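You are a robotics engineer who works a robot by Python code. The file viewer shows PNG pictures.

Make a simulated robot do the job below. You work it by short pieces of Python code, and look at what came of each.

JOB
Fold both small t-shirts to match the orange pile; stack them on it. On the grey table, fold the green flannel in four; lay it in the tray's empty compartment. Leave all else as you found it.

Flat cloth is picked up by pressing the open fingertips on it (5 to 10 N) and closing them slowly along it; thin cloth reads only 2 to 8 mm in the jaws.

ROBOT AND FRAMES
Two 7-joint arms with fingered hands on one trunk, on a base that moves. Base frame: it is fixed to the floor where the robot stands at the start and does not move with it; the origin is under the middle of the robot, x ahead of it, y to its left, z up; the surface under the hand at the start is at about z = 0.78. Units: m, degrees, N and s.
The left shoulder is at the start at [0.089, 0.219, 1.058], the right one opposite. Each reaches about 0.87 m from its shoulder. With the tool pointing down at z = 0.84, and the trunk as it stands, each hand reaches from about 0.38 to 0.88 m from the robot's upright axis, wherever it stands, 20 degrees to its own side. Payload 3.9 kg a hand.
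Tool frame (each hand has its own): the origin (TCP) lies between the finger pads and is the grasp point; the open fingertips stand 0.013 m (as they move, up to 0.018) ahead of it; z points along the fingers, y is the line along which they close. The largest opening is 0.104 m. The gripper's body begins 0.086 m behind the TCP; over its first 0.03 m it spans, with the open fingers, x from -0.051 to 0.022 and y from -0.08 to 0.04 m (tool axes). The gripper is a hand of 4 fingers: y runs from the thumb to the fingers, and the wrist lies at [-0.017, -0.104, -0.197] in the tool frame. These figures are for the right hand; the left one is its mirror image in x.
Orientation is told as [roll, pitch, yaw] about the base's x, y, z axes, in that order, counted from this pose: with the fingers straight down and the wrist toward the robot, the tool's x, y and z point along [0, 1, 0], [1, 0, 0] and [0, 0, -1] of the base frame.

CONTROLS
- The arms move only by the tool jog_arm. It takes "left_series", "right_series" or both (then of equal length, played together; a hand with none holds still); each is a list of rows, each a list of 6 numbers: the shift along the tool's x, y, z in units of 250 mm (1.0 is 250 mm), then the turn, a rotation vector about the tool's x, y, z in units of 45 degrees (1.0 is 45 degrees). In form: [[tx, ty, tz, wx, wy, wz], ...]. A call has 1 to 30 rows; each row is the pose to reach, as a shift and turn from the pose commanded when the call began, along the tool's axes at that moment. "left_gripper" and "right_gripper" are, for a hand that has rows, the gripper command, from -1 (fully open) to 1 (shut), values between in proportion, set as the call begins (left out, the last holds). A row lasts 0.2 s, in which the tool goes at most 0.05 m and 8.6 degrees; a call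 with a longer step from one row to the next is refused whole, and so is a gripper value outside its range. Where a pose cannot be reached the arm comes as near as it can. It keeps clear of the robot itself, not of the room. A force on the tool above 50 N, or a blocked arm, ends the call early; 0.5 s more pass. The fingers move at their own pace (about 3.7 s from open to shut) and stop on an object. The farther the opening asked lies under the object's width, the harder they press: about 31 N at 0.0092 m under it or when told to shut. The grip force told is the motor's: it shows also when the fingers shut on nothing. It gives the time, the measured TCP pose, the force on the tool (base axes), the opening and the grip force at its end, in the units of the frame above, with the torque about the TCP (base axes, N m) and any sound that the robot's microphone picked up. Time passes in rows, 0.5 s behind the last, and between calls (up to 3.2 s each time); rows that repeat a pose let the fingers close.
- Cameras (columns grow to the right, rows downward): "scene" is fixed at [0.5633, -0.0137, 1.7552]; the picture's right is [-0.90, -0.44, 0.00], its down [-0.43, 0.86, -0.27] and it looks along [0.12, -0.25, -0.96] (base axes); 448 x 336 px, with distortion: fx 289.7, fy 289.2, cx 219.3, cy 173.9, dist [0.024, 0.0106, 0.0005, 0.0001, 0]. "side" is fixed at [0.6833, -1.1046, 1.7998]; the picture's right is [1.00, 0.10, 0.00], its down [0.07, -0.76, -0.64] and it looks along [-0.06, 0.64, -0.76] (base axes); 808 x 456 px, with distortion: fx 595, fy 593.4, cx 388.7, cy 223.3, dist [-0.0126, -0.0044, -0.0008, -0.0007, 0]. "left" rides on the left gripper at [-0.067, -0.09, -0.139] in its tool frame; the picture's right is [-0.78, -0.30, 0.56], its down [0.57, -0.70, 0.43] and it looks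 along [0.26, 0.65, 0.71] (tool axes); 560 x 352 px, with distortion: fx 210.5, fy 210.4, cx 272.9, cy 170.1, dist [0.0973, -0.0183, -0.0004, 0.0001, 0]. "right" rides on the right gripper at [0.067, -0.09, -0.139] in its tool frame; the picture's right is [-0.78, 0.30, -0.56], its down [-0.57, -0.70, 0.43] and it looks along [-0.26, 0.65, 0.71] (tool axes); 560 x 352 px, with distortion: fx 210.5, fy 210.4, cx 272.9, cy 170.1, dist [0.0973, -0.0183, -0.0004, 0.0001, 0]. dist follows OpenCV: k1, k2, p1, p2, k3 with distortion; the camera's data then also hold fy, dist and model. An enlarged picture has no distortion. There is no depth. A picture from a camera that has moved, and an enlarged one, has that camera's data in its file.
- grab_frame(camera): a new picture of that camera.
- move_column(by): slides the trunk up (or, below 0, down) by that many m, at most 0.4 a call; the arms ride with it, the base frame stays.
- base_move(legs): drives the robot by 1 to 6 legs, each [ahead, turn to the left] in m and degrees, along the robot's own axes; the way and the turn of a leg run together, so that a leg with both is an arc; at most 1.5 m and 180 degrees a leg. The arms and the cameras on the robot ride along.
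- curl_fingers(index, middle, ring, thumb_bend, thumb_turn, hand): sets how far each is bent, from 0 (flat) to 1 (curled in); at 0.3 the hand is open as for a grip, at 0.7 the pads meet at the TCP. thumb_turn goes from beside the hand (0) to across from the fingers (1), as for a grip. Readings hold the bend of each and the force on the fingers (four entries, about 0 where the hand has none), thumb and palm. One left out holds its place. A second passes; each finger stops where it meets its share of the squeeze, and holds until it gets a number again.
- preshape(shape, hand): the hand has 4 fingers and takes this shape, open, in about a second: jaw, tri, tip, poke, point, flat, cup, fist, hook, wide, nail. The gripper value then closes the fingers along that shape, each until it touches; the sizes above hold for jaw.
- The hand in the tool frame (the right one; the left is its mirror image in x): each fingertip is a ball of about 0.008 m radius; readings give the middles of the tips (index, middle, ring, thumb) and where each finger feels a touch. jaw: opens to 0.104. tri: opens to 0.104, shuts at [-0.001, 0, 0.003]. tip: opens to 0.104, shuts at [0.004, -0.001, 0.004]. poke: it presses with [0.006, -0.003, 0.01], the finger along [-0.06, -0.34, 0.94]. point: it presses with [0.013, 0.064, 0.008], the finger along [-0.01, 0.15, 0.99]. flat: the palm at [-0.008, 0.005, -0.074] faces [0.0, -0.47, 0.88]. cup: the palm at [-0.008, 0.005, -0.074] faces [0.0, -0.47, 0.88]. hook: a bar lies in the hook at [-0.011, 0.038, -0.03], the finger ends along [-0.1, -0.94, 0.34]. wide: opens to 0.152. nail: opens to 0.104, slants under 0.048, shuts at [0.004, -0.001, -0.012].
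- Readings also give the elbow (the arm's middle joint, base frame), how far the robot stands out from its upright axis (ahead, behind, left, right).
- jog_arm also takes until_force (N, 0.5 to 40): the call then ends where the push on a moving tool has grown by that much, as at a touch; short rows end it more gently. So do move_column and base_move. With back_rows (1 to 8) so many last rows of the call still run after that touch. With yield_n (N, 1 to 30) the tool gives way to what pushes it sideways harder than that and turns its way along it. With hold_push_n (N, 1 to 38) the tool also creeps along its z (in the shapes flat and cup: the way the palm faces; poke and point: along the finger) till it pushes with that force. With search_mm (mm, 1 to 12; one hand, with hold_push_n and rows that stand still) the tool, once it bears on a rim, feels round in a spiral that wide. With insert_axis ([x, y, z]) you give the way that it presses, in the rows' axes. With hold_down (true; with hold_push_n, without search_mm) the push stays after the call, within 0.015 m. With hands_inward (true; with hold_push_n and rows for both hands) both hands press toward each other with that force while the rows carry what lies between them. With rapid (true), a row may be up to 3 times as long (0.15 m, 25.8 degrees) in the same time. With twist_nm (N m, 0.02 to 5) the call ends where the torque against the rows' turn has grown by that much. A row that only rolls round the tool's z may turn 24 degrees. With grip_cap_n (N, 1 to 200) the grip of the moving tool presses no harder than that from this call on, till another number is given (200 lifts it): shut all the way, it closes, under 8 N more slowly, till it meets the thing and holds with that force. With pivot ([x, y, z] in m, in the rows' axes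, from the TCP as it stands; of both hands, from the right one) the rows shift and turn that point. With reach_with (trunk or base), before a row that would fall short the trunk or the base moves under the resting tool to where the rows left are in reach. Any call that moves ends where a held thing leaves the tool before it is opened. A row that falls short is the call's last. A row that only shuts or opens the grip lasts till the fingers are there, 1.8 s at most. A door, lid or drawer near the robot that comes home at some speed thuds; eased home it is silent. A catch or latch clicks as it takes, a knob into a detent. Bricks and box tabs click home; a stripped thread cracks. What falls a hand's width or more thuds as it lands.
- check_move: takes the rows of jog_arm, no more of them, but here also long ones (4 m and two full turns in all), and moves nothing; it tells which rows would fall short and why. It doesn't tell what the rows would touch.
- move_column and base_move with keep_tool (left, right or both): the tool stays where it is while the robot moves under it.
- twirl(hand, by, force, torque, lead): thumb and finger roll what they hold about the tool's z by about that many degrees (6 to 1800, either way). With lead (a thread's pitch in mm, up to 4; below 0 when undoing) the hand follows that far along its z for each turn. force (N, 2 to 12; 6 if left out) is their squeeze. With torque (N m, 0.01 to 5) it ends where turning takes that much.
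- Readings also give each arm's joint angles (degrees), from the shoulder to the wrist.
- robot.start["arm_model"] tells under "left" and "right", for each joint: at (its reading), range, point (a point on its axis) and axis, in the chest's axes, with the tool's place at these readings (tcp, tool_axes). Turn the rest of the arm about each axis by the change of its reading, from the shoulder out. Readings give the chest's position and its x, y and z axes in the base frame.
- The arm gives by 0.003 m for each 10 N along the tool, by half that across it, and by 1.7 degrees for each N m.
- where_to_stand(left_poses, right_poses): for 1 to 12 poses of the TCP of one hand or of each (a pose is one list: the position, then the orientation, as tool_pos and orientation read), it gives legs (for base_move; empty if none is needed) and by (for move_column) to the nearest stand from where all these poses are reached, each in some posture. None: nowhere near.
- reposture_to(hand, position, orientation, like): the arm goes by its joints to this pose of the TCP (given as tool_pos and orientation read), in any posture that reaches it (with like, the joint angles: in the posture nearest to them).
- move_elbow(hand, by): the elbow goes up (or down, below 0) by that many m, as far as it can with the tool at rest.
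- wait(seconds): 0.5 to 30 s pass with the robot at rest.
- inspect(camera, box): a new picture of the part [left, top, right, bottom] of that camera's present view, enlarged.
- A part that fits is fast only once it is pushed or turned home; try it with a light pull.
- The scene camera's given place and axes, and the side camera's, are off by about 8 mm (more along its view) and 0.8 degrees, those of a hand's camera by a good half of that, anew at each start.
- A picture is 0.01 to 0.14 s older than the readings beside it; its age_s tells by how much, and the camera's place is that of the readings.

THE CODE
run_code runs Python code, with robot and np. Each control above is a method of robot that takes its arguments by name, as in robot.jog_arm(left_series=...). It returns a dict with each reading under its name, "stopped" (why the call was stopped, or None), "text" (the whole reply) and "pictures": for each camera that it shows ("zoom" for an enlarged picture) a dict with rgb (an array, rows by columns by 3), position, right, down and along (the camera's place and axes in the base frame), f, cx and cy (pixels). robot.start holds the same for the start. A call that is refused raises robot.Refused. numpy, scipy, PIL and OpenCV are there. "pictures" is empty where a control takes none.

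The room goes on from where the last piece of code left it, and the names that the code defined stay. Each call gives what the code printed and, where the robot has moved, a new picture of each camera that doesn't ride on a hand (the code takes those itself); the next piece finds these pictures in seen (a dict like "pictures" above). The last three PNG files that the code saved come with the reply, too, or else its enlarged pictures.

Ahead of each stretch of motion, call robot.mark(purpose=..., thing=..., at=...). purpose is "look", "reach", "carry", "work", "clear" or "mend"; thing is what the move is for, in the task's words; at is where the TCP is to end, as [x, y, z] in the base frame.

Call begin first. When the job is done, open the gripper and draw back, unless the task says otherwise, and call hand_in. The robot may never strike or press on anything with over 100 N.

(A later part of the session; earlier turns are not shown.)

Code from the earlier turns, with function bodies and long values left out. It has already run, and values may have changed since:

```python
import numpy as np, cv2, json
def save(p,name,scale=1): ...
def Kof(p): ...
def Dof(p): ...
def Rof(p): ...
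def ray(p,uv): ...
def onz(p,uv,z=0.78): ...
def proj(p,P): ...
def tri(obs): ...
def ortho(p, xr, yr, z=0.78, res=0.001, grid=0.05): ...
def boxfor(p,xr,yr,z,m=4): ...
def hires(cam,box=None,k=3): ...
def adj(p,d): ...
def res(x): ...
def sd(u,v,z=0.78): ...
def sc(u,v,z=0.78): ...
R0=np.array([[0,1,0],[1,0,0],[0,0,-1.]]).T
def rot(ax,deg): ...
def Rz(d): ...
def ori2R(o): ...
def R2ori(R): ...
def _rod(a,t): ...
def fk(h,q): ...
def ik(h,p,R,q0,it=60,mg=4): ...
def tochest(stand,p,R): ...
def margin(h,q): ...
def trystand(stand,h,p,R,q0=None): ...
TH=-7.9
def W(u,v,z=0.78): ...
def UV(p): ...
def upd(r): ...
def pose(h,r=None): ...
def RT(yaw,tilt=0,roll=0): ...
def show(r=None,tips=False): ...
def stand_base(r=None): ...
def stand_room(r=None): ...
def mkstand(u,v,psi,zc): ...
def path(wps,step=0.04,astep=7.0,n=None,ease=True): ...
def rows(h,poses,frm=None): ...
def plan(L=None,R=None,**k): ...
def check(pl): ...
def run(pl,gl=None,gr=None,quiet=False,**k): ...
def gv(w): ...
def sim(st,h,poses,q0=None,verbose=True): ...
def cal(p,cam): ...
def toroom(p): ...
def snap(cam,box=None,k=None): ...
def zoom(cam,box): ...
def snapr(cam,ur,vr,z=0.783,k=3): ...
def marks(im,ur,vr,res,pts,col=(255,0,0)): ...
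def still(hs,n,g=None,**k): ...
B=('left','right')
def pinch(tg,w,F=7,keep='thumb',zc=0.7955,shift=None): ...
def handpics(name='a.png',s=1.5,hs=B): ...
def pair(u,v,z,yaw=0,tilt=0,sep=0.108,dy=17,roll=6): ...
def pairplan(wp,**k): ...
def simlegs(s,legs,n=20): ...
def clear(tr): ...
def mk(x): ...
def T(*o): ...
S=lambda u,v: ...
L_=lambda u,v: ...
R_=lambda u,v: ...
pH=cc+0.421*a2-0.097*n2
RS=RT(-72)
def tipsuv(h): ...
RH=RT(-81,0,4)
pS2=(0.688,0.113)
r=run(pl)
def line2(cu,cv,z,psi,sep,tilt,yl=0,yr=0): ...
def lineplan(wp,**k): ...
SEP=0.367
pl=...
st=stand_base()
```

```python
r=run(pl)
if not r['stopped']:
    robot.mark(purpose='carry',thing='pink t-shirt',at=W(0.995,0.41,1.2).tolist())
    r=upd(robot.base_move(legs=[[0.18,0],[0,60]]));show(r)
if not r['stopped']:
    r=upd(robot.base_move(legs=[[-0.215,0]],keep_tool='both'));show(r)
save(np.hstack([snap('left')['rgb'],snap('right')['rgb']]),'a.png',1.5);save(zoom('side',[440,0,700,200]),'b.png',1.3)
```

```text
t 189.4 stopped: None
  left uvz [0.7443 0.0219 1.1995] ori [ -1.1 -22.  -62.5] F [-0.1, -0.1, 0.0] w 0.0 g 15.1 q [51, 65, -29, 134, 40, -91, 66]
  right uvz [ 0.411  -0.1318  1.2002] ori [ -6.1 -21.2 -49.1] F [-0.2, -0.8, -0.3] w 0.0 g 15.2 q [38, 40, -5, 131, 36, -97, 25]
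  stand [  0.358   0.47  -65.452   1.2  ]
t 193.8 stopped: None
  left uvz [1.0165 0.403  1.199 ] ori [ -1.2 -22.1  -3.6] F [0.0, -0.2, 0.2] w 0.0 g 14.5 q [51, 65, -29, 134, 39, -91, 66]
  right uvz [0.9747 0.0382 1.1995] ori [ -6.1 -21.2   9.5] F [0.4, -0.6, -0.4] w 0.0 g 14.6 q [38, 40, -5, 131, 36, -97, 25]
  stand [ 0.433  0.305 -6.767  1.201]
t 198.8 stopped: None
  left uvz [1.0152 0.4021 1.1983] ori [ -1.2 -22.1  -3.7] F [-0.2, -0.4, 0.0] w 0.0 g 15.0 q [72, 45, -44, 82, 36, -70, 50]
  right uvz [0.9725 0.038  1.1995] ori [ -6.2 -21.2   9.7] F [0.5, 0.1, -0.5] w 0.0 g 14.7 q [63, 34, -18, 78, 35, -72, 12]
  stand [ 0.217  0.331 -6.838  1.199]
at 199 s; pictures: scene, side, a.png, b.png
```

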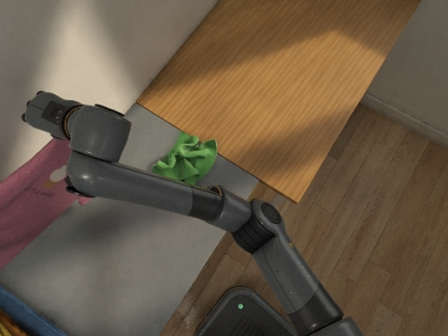

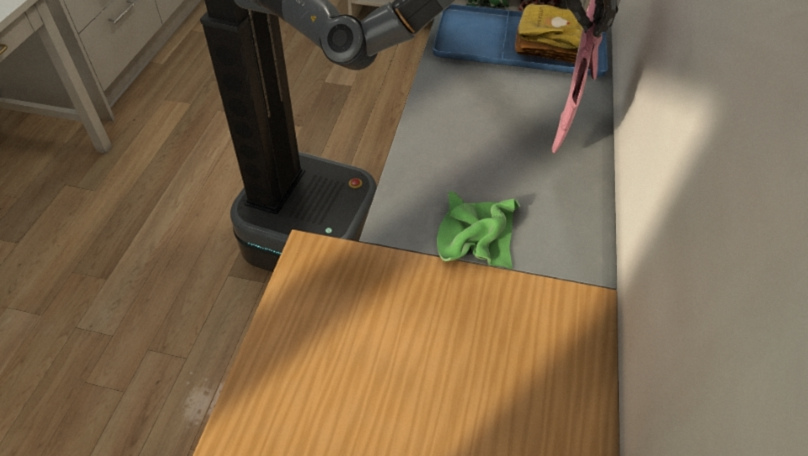

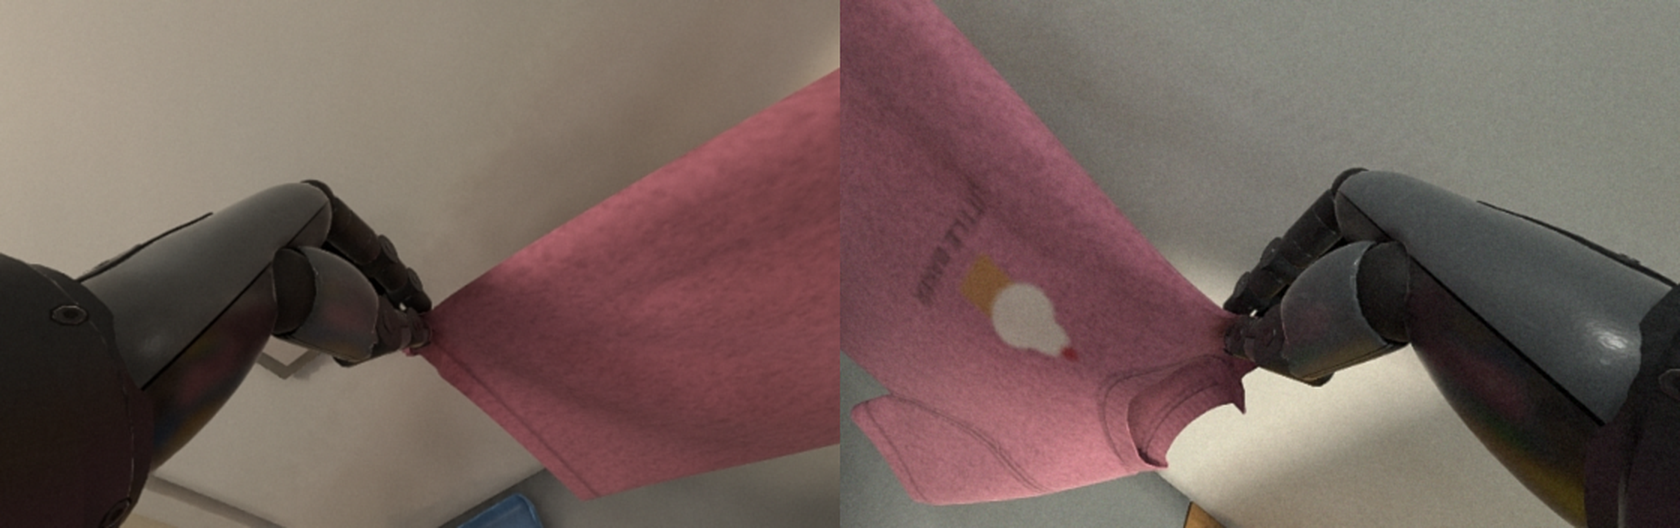

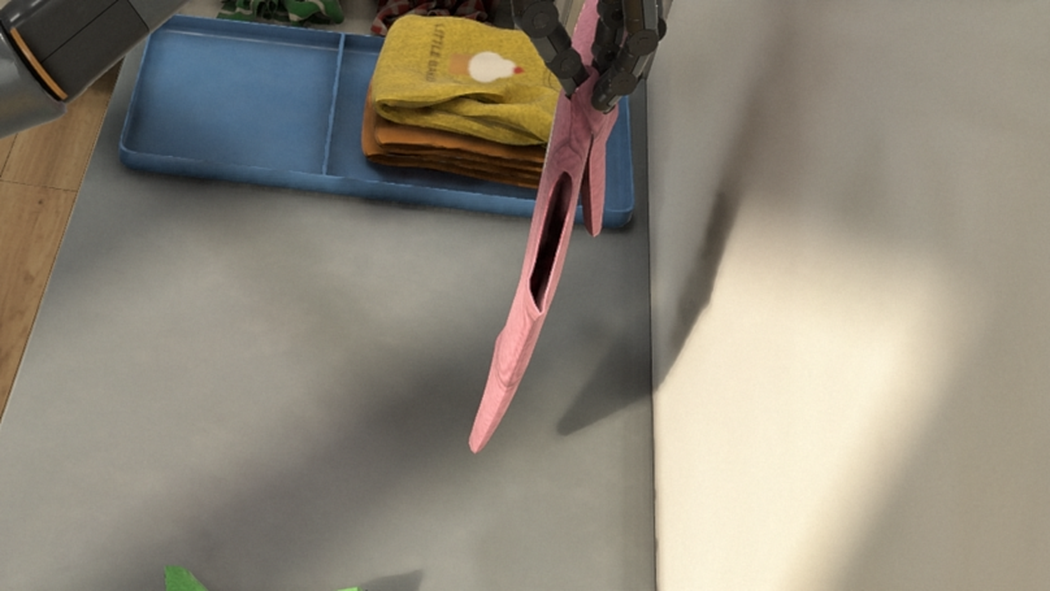

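```python
robot.mark(purpose='work',thing='pink t-shirt',at=W(0.665,0.428,0.81).tolist())
r=upd(robot.move_column(by=-0.05))
pl=lineplan([(1.012,0.238,1.142,-2,SEP,25,2,12),(0.985,0.244,1.112,0,SEP,26,1,11),(0.925,0.245,1.06,0,SEP,28,0,10),(0.81,0.245,0.932,0,SEP,31,0,10),(0.715,0.245,0.84,0,SEP,34,0,10),(0.665,0.245,0.811,0,SEP,35,0,10)],step=0.024)
check(pl);r=run(pl)
ur=(0.58,1.08);vr=(-0.06,0.52)
ps=snapr('scene',ur,vr,k=4);pd=snapr('side',ur,vr,k=4)
save(np.hstack([ortho(ps,ur,vr,0.785,res=0.0007),ortho(pd,ur,vr,0.785,res=0.0007)]),'a.png')
save(np.hstack([snap('left')['rgb'],snap('right')['rgb']]),'b.png',1.5)
```

```text
every row is in reach
left fingertips at the last pose, as now bent (base frame): [[0.723, 0.326, 0.811], [0.723, 0.344, 0.808], [0.72, 0.362, 0.811], [0.712, 0.335, 0.803]]
right fingertips at the last pose, as now bent (base frame): [[0.673, -0.023, 0.807], [0.673, -0.041, 0.809], [0.667, -0.059, 0.813], [0.66, -0.032, 0.802]]
t 206.4 stopped: None
  left uvz [0.6635 0.4288 0.8109] ori [ -0.2 -34.8   0.3] F [0.6, 0.2, 0.4] w 0.0 g 15.1 q [5, 58, -68, 128, -51, -75, 102]
  right uvz [0.6645 0.0618 0.8099] ori [ -6.9 -34.5  12. ] F [0.5, -1.2, -0.2] w 0.0 g 14.7 q [-29, 25, -18, 128, -6, -22, 15]
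  stand [ 0.217  0.331 -6.832  1.149]
at 206 s; pictures: scene, side, a.png, b.png
```

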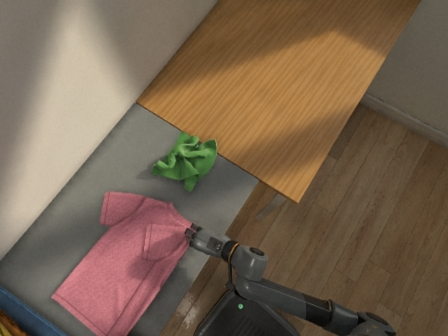

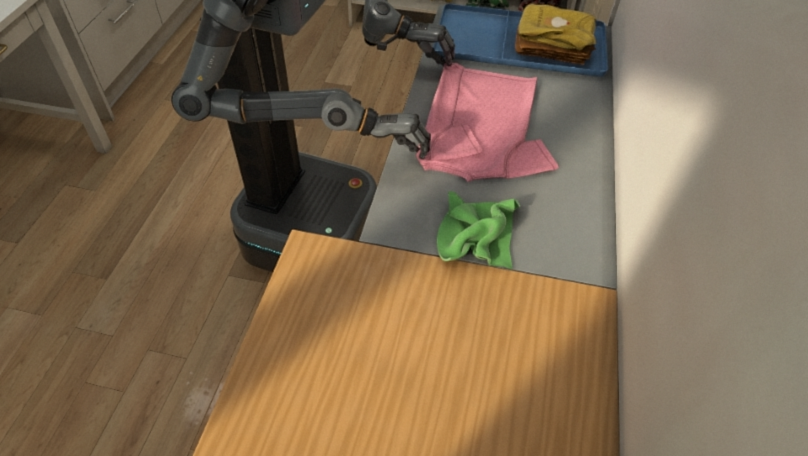

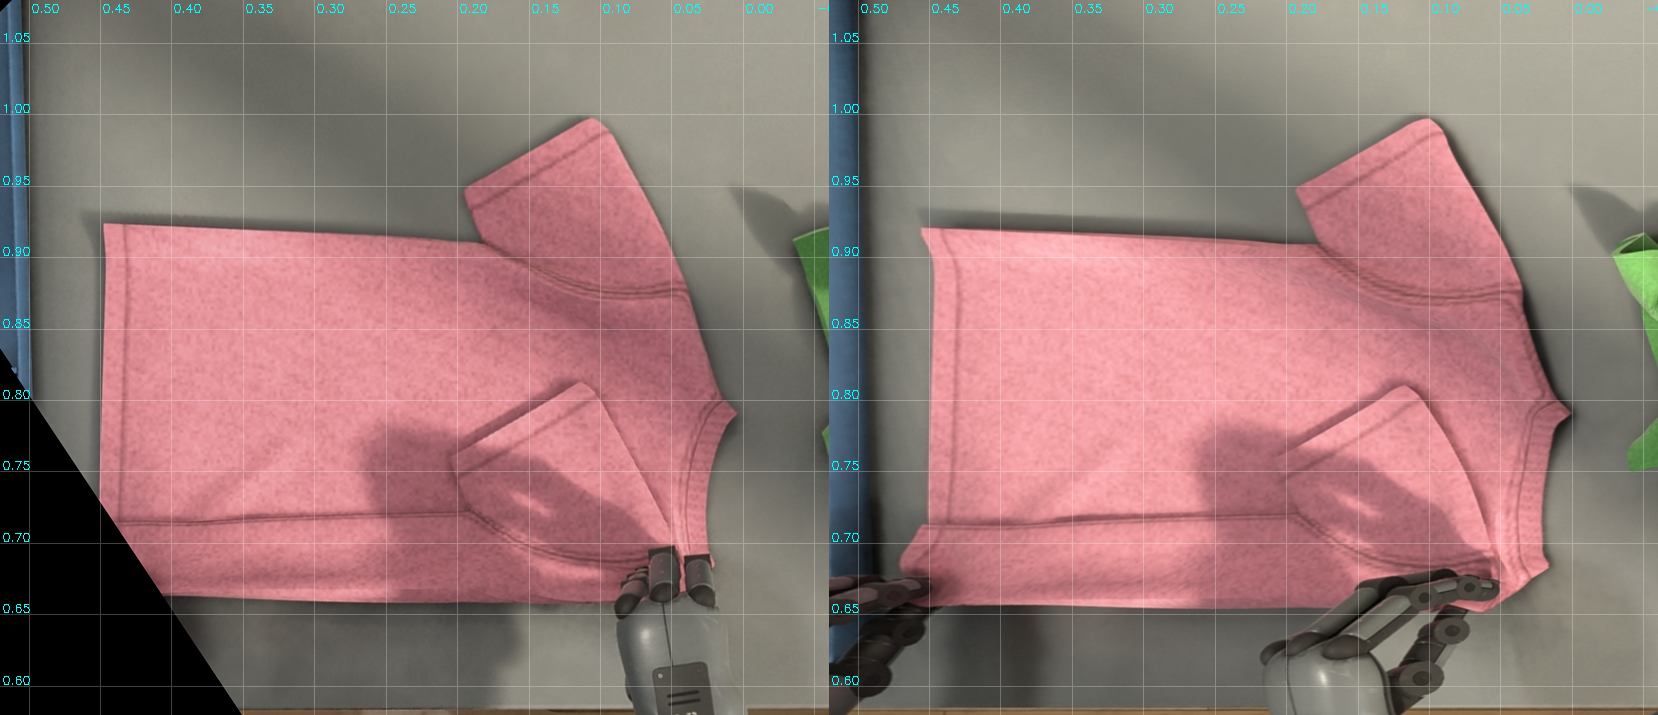

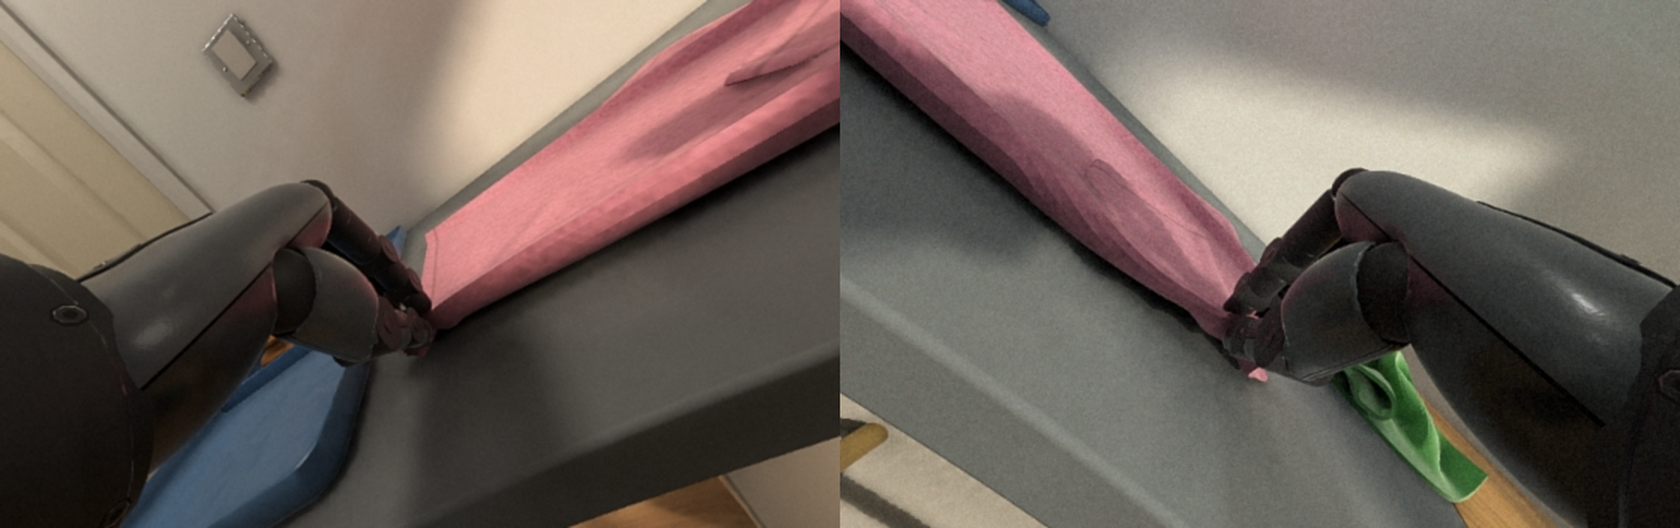

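```python
robot.mark(purpose='clear',thing='pink t-shirt',at=W(0.65,0.43,0.85).tolist())
r=still(B,4,g=gv(0.028))
pl=plan(L=[(W(0.646,0.43,0.824),RT(0,30)),(W(0.648,0.43,0.853),RT(0,18))],R=[(W(0.646,0.058,0.824),RT(10,30)),(W(0.648,0.058,0.853),RT(10,18))],step=0.018)
check(pl);r=run(pl,quiet=True)
robot.mark(purpose='reach',thing='pink t-shirt',at=W(0.89,0.424,0.80).tolist())
pl=plan(L=[(W(0.75,0.428,0.88),RT(0,8)),(W(0.875,0.424,0.86),RT(0)),(W(0.89,0.424,0.835),RT(0))],R=[(W(0.77,0.085,0.885),RT(14,8)),(W(0.93,0.126,0.86),RT(20)),(W(0.951,0.131,0.835),RT(20))])
check(pl);r=run(pl,gl=gv(0.044),gr=gv(0.042))
ims=[marks(ortho(snap(c,k=2),ur,vr,0.783,res=0.0008),ur,vr,0.0008,tipsuv(c),(0,0,255)) for c in B]
save(np.hstack(ims),'b.png')
ps=snapr('scene',ur,vr,k=3);pd=snapr('side',ur,vr,k=3)
save(np.hstack([ortho(ps,ur,vr,0.785,res=0.0007),ortho(pd,ur,vr,0.785,res=0.0007)]),'a.png')
```

```text
every row is in reach
left fingertips at the last pose, as now bent (base frame): [[0.722, 0.325, 0.856], [0.725, 0.345, 0.856], [0.726, 0.364, 0.86], [0.68, 0.34, 0.843]]
right fingertips at the last pose, as now bent (base frame): [[0.672, -0.021, 0.856], [0.672, -0.041, 0.856], [0.672, -0.061, 0.859], [0.63, -0.032, 0.843]]
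every row is in reach
left fingertips at the last pose, as now bent (base frame): [[0.961, 0.287, 0.831], [0.964, 0.307, 0.831], [0.966, 0.327, 0.835], [0.918, 0.302, 0.832]]
right fingertips at the last pose, as now bent (base frame): [[0.98, 0.013, 0.832], [0.984, -0.006, 0.832], [0.988, -0.026, 0.835], [0.939, -0.005, 0.833]]
t 212.4 stopped: None
  left uvz [0.8902 0.4259 0.8345] ori [0.  0.  0.2] F [-0.1, -0.1, 0.0] w 0.0418 g 0.1 q [40, 44, -47, 97, 27, -72, 60]
  right uvz [0.9517 0.1321 0.8362] ori [ 0.  -0.1 19.8] F [0.2, -0.6, -0.1] w 0.0418 g 0.1 q [53, 24, -37, 62, 45, -59, 6]
  stand [ 0.217  0.331 -6.832  1.149]
at 212 s; pictures: scene, side, b.png, a.png
```

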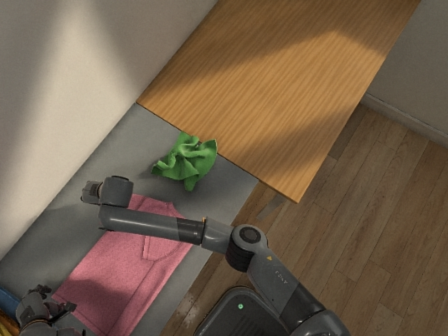

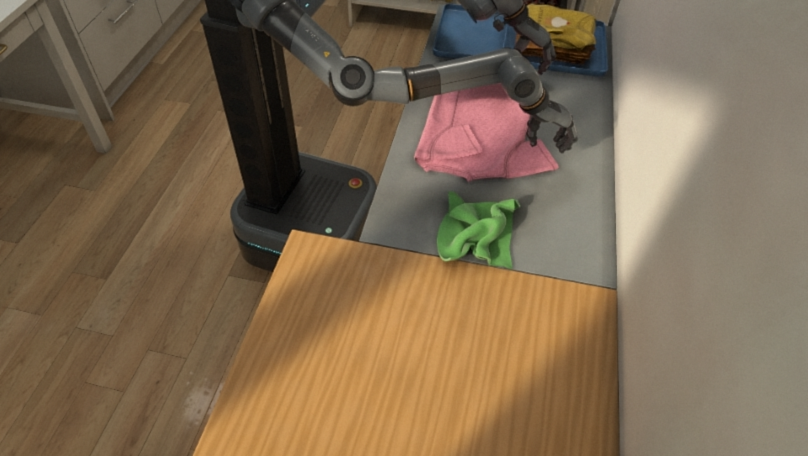

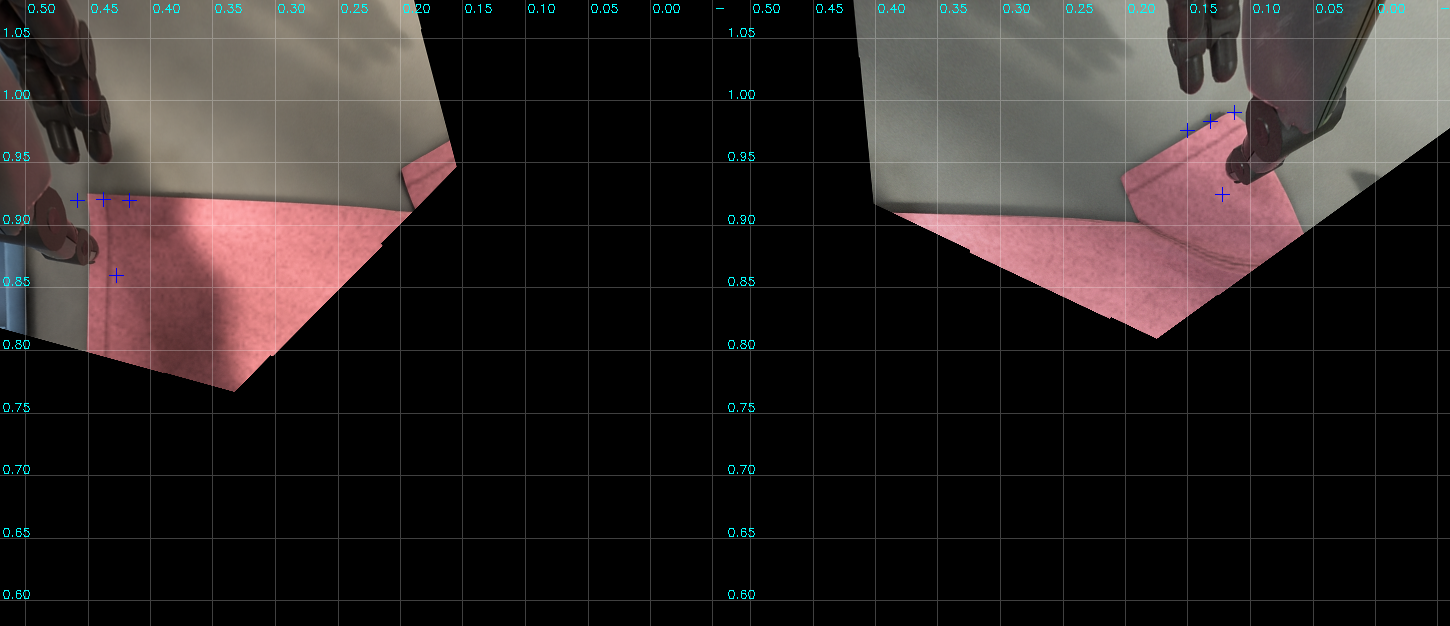

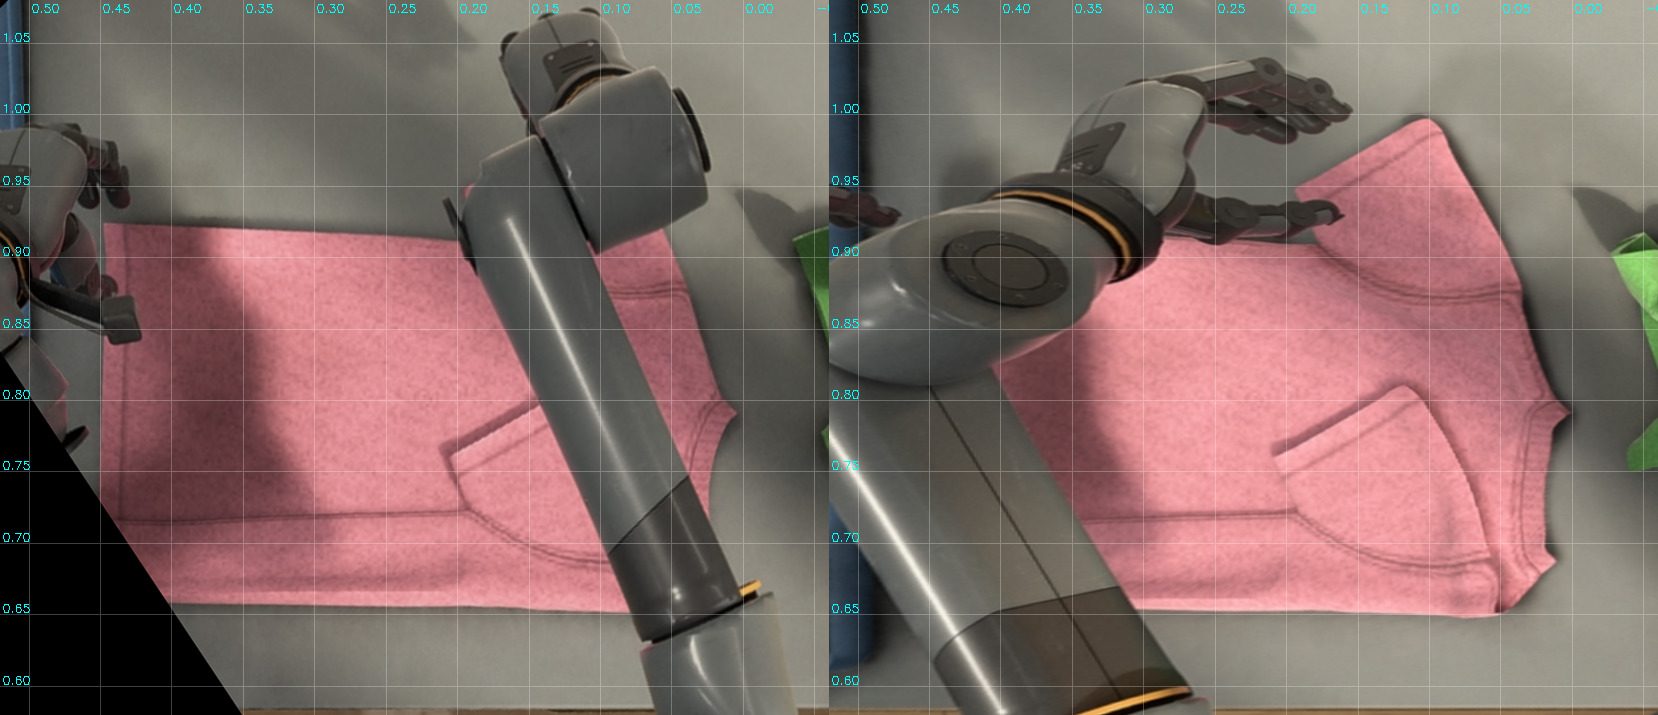

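```python
pl=plan(L=[(W(0.89,0.425,0.808),RT(0))],R=[(W(0.942,0.135,0.808),RT(20))],n=3,ease=False);r=run(pl,quiet=True)
r=pinch({'left':(0.89,0.425,RT(0)),'right':(0.942,0.135,RT(20))},0.043,keep='thumb',zc=0.7955);show(r,True)
handpics()
```

```text
t 215.0 stopped: None
  left uvz [0.8894 0.4251 0.7935] ori [ 0.   0.  -0.3] F [0.3, 0.3, 7.2] w 0.0449 g 0.0 q [38, 41, -50, 92, 24, -67, 61]
  right uvz [0.9426 0.1352 0.7897] ori [-0.2 -0.3 19.8] F [0.2, -1.7, 7.9] w 0.0422 g 0.1 q [50, 22, -38, 59, 43, -54, 5]
  stand [ 0.215  0.331 -6.844  1.149]
t 217.7 stopped: None
  left uvz [0.8689 0.4248 0.794 ] ori [-0.1 -0.4 -0.3] F [1.0, -0.8, 7.7] w 0.0 g 14.8 q [35, 43, -49, 98, 21, -69, 63]
  right uvz [0.9226 0.1284 0.7909] ori [-0.1 -0.2 19.8] F [1.5, 0.3, 6.4] w 0.0 g 15.1 q [46, 25, -37, 67, 41, -56, 8]
  stand [ 0.215  0.331 -6.838  1.149]
t 217.7 stopped: None
  left uvz [0.8689 0.4248 0.794 ] ori [-0.1 -0.4 -0.3] F [1.0, -0.8, 7.7] w 0.0 g 14.8 q [35, 43, -49, 98, 21, -69, 63]
     tips [[-0.0067, 0.0039, 0.0035], [0.0113, 0.003, 0.0052], [0.0286, 0.0015, 0.0011], [0.0017, -0.0128, 0.0024]] [0.0, 0.1, 0.1, 0.0, 0.0, 0.0]
  right uvz [0.9226 0.1284 0.7909] ori [-0.1 -0.2 19.8] F [1.5, 0.3, 6.4] w 0.0 g 15.1 q [46, 25, -37, 67, 41, -56, 8]
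     tips [[0.0062, 0.0034, 0.0047], [-0.0113, 0.0034, 0.0041], [-0.0285, -0.0005, -0.0001], [-0.0015, -0.0108, 0.0026]] [0.0, 0.0, 0.0, 0.0, 0.0, 0.0]
  stand [ 0.215  0.331 -6.838  1.149]
at 218 s; pictures: scene, side, a.png
```

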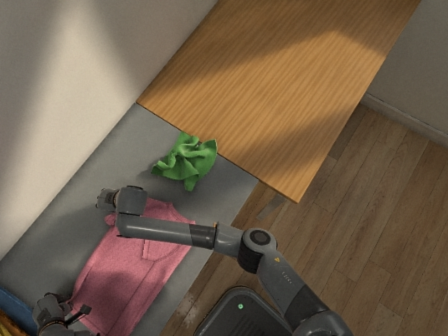

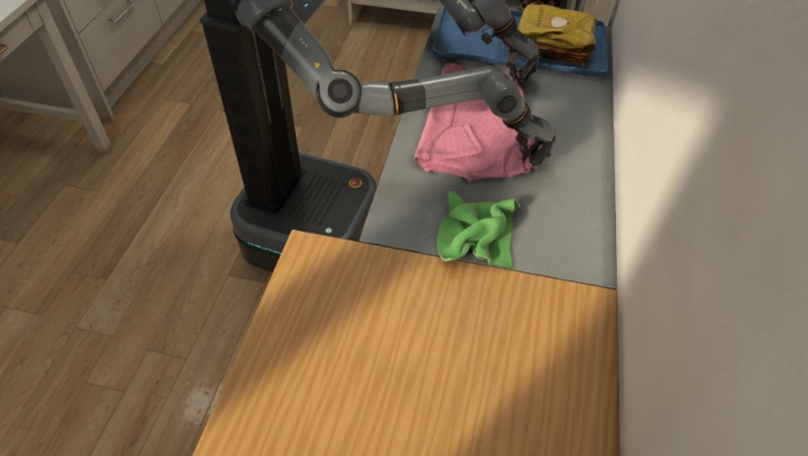

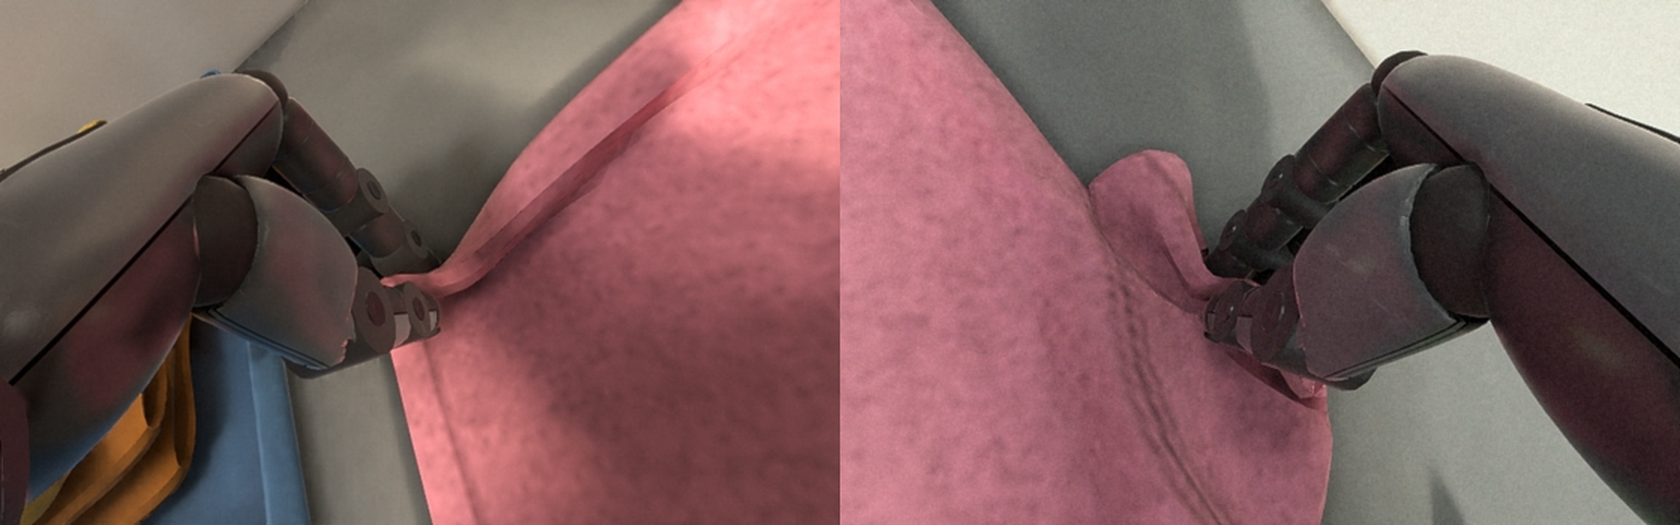

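```python
robot.mark(purpose='work',thing='pink t-shirt',at=W(0.83,0.425,0.812).tolist())
pl=plan(L=[(W(0.868,0.425,0.811),RT(0,4)),(W(0.862,0.425,0.819),RT(0,10)),(W(0.851,0.426,0.822),RT(0,18)),(W(0.839,0.426,0.819),RT(0,26)),(W(0.829,0.426,0.813),RT(0,33))],
        R=[(W(0.913,0.127,0.826),RT(18,4)),(W(0.88,0.126,0.858),RT(12,10)),(W(0.83,0.125,0.868),RT(5,18)),(W(0.785,0.125,0.85),RT(-2,26)),(W(0.757,0.125,0.82),RT(-6,31))],step=0.018)
check(pl);r=run(pl);handpics()
ur=(0.6,0.95)
ps=snapr('scene',ur,vr,k=3);pd=snapr('side',ur,vr,k=3)
save(np.hstack([ortho(ps,ur,vr,0.787,res=0.0007),ortho(pd,ur,vr,0.787,res=0.0007)]),'b.png')
```

```text
every row is in reach
left fingertips at the last pose, as now bent (base frame): [[0.883, 0.301, 0.807], [0.886, 0.319, 0.806], [0.885, 0.337, 0.808], [0.871, 0.311, 0.8]]
right fingertips at the last pose, as now bent (base frame): [[0.774, 0.025, 0.814], [0.768, 0.007, 0.814], [0.759, -0.009, 0.816], [0.758, 0.02, 0.808]]
t 221.2 stopped: None
  left uvz [0.8282 0.4266 0.8081] ori [ -0.1 -32.4   0.1] F [0.2, 0.5, 0.6] w 0.0 g 14.6 q [16, 46, -52, 107, -32, -58, 90]
  right uvz [0.756  0.1239 0.8158] ori [ -0.2 -30.5  -5.8] F [0.3, -1.2, 0.2] w 0.0 g 14.6 q [-5, 23, -32, 113, -32, -45, 54]
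  stand [ 0.217  0.331 -6.838  1.149]
at 221 s; pictures: scene, side, a.png, b.png
```

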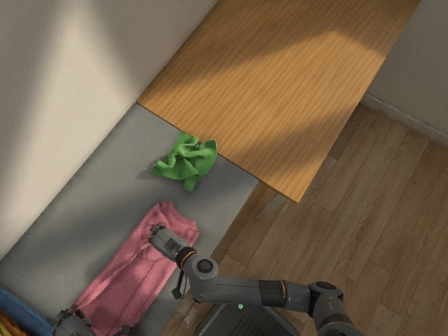

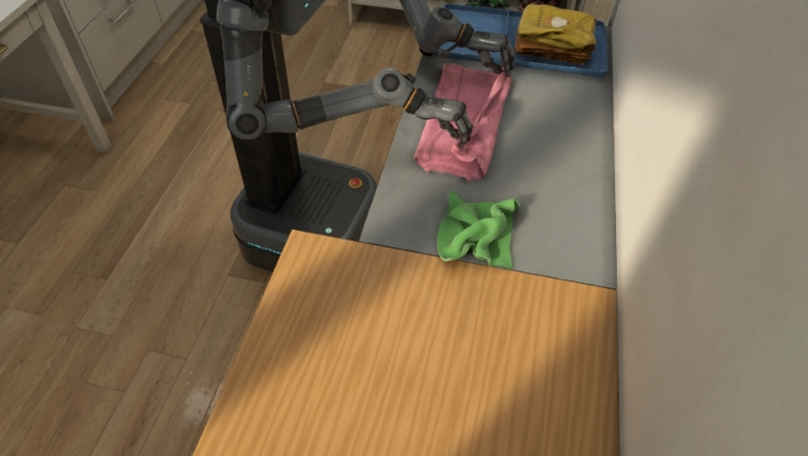

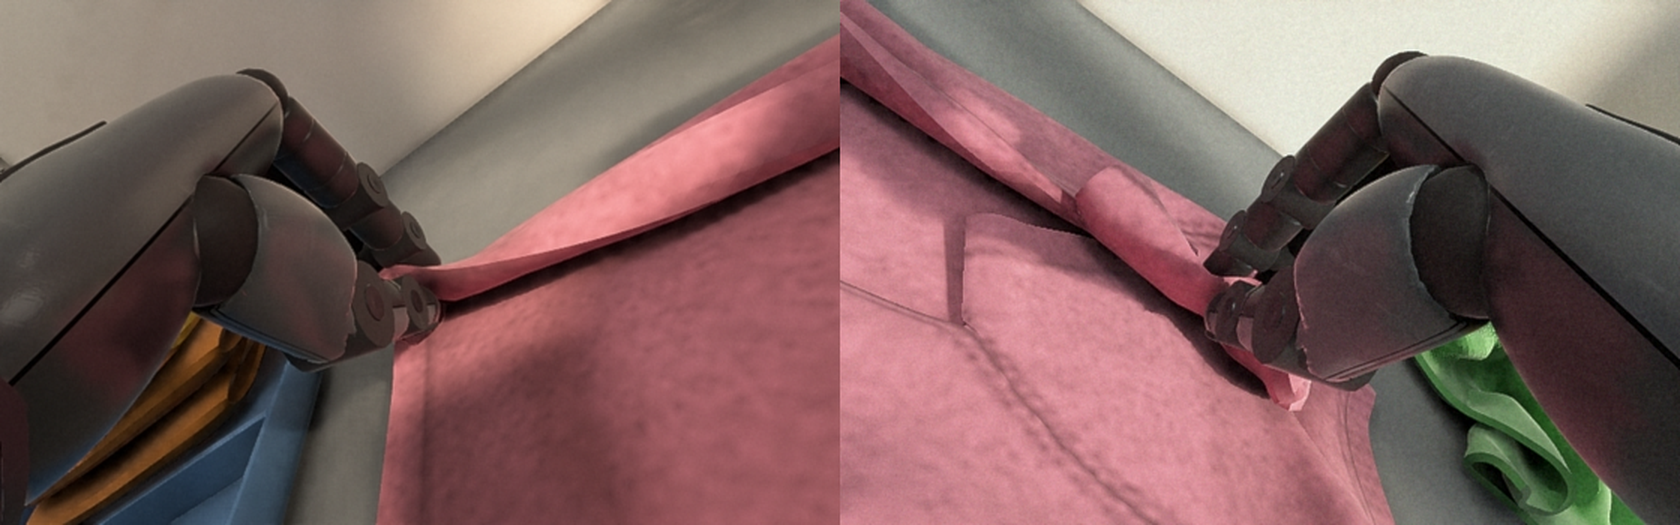

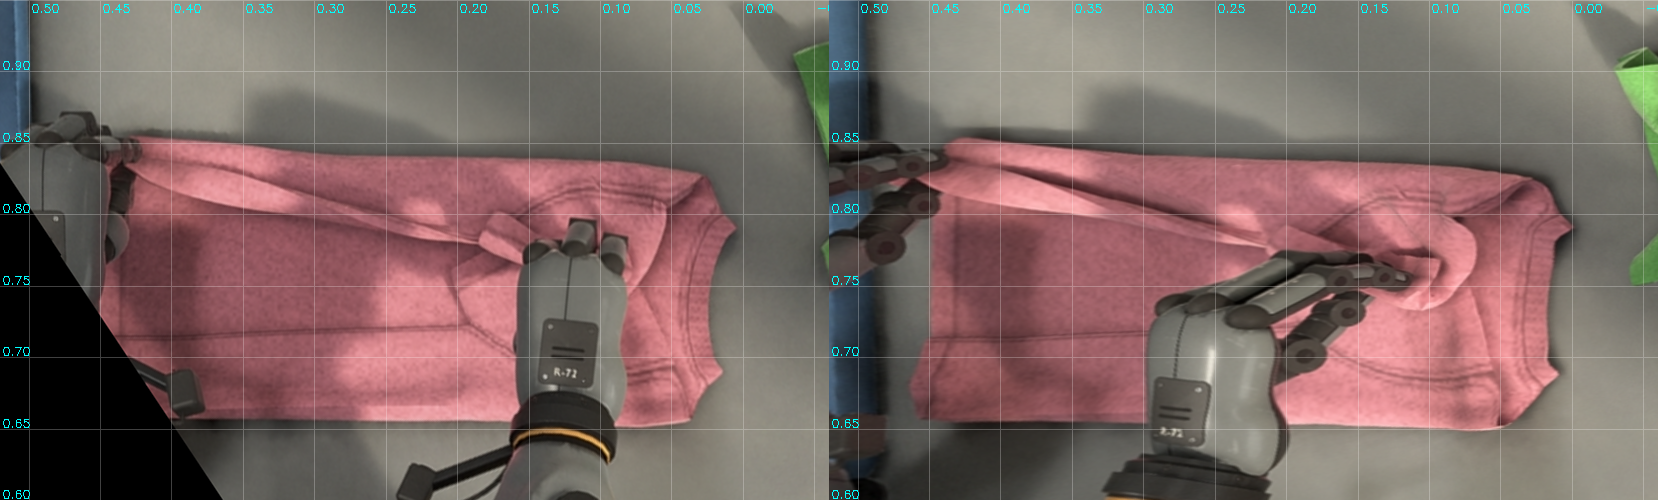

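```python
pl=plan(L=[(W(0.807,0.427,0.811),RT(0,33))],n=3,ease=False);r=run(pl,quiet=True)
robot.mark(purpose='clear',thing='pink t-shirt',at=W(0.74,0.43,0.87).tolist())
r=still(B,4,g=gv(0.025))
pl=plan(L=[(W(0.792,0.424,0.812),RT(0,18)),(W(0.76,0.422,0.811),RT(0,5)),(W(0.738,0.424,0.828),RT(-8,0)),(W(0.72,0.44,0.87),RT(-35,0))],
        R=[(W(0.735,0.128,0.816),RT(-4,18)),(W(0.695,0.132,0.8135),RT(0,5)),(W(0.675,0.134,0.832),RT(8,0)),(W(0.70,0.14,0.88),RT(35,0))],step=0.02)
check(pl);r=run(pl)
ps=snapr('scene',ur,vr,k=3);pd=snapr('side',ur,vr,k=3)
save(np.hstack([ortho(ps,ur,vr,0.787,res=0.0007),ortho(pd,ur,vr,0.787,res=0.0007)]),'b.png')
save(np.hstack([snap('left')['rgb'],snap('right')['rgb']]),'a.png',1.5)
```

```text
every row is in reach
left fingertips at the last pose, as now bent (base frame): [[0.782, 0.317, 0.866], [0.796, 0.331, 0.866], [0.81, 0.345, 0.87], [0.758, 0.351, 0.867]]
right fingertips at the last pose, as now bent (base frame): [[0.726, 0.06, 0.876], [0.735, 0.042, 0.876], [0.745, 0.024, 0.88], [0.694, 0.033, 0.877]]
t 227.4 stopped: None
  left uvz [0.7196 0.4402 0.8694] ori [ -0.   -0.4 -34.8] F [-0.2, -0.2, -0.1] w 0.0251 g 0.1 q [18, 70, -36, 136, 43, -60, 37]
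  right uvz [0.7    0.1402 0.88  ] ori [-0.2  0.2 35. ] F [0.1, -0.8, -0.1] w 0.0231 g 0.0 q [14, 39, -22, 129, 44, -81, 6]
  stand [ 0.217  0.331 -6.838  1.149]
at 227 s; pictures: scene, side, b.png, a.png
```

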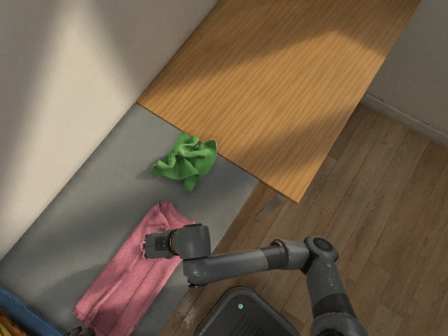

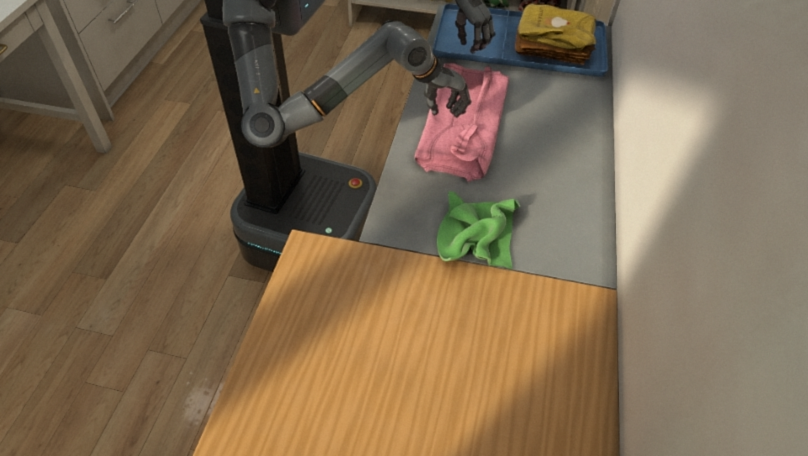

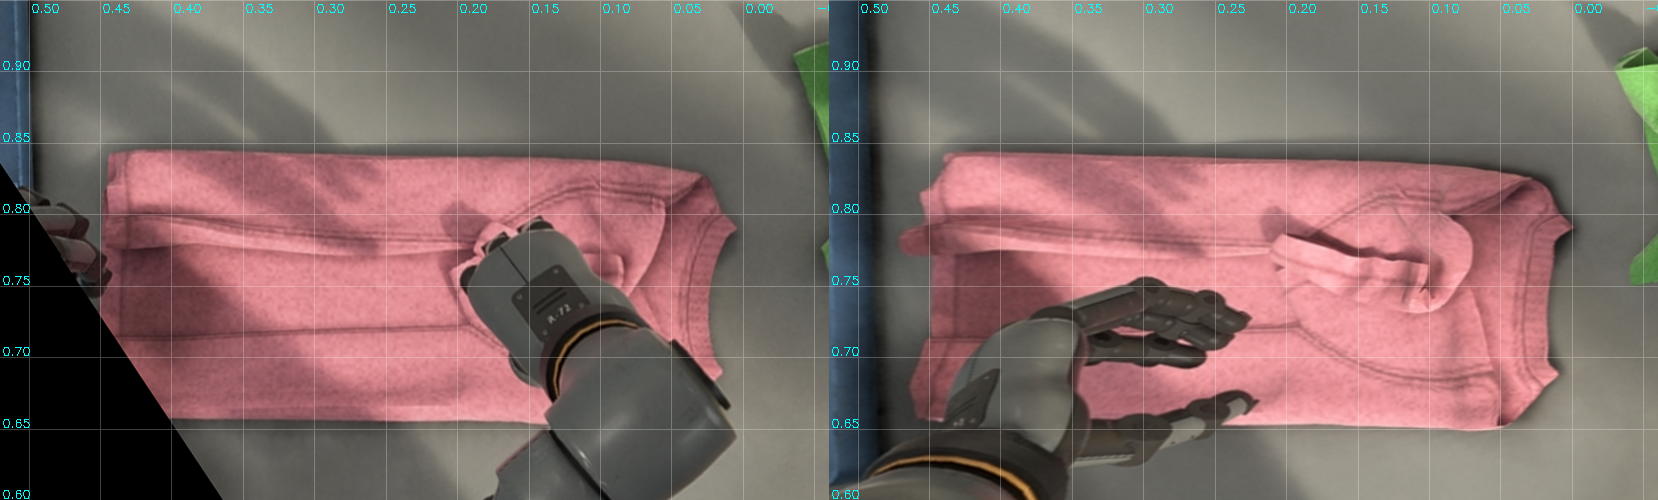

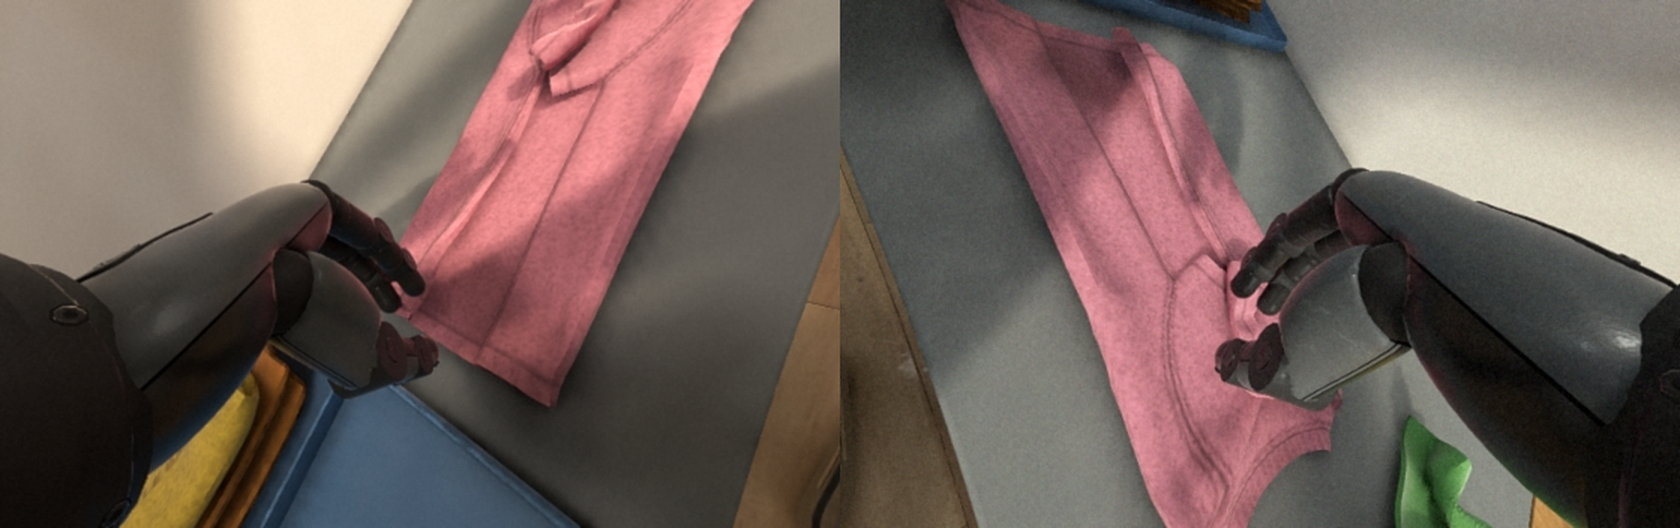

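```python
robot.mark(purpose='work',thing='pink t-shirt',at=W(0.70,0.135,0.814).tolist())
pl=plan(R=[(W(0.80,0.135,0.858),RT(62)),(W(0.812,0.135,0.82),RT(72)),(W(0.765,0.135,0.813),RT(76)),(W(0.70,0.135,0.811),RT(80)),(W(0.69,0.15,0.845),RT(82)),(W(0.735,0.24,0.875),RT(86))],step=0.028)
check(pl);r=run(pl)
pd=snapr('side',ur,vr,k=3);ps=snapr('scene',ur,vr,k=3)
save(np.hstack([ortho(ps,ur,vr,0.787,res=0.0007),ortho(pd,ur,vr,0.787,res=0.0007)]),'b.png')
save(np.hstack([ortho(snap(c,k=2),ur,vr,0.787,res=0.0007) for c in B]),'a.png')
```

```text
every row is in reach
right fingertips at the last pose, as now bent (base frame): [[0.757, 0.158, 0.872], [0.776, 0.154, 0.872], [0.796, 0.15, 0.876], [0.757, 0.116, 0.872]]
t 231.4 stopped: None
  left uvz [0.7196 0.44   0.8695] ori [  0.   -0.5 -34.8] F [-0.3, -0.3, 0.0] w 0.0251 g 0.0 q [18, 70, -36, 136, 42, -60, 37]
  right uvz [0.7348 0.2406 0.8753] ori [-0.1 -0.5 85.7] F [0.1, -0.6, 0.1] w 0.0231 g 0.1 q [38, 32, -31, 105, 75, -85, -38]
  stand [ 0.217  0.331 -6.832  1.149]
at 231 s; pictures: scene, side, b.png, a.png
```

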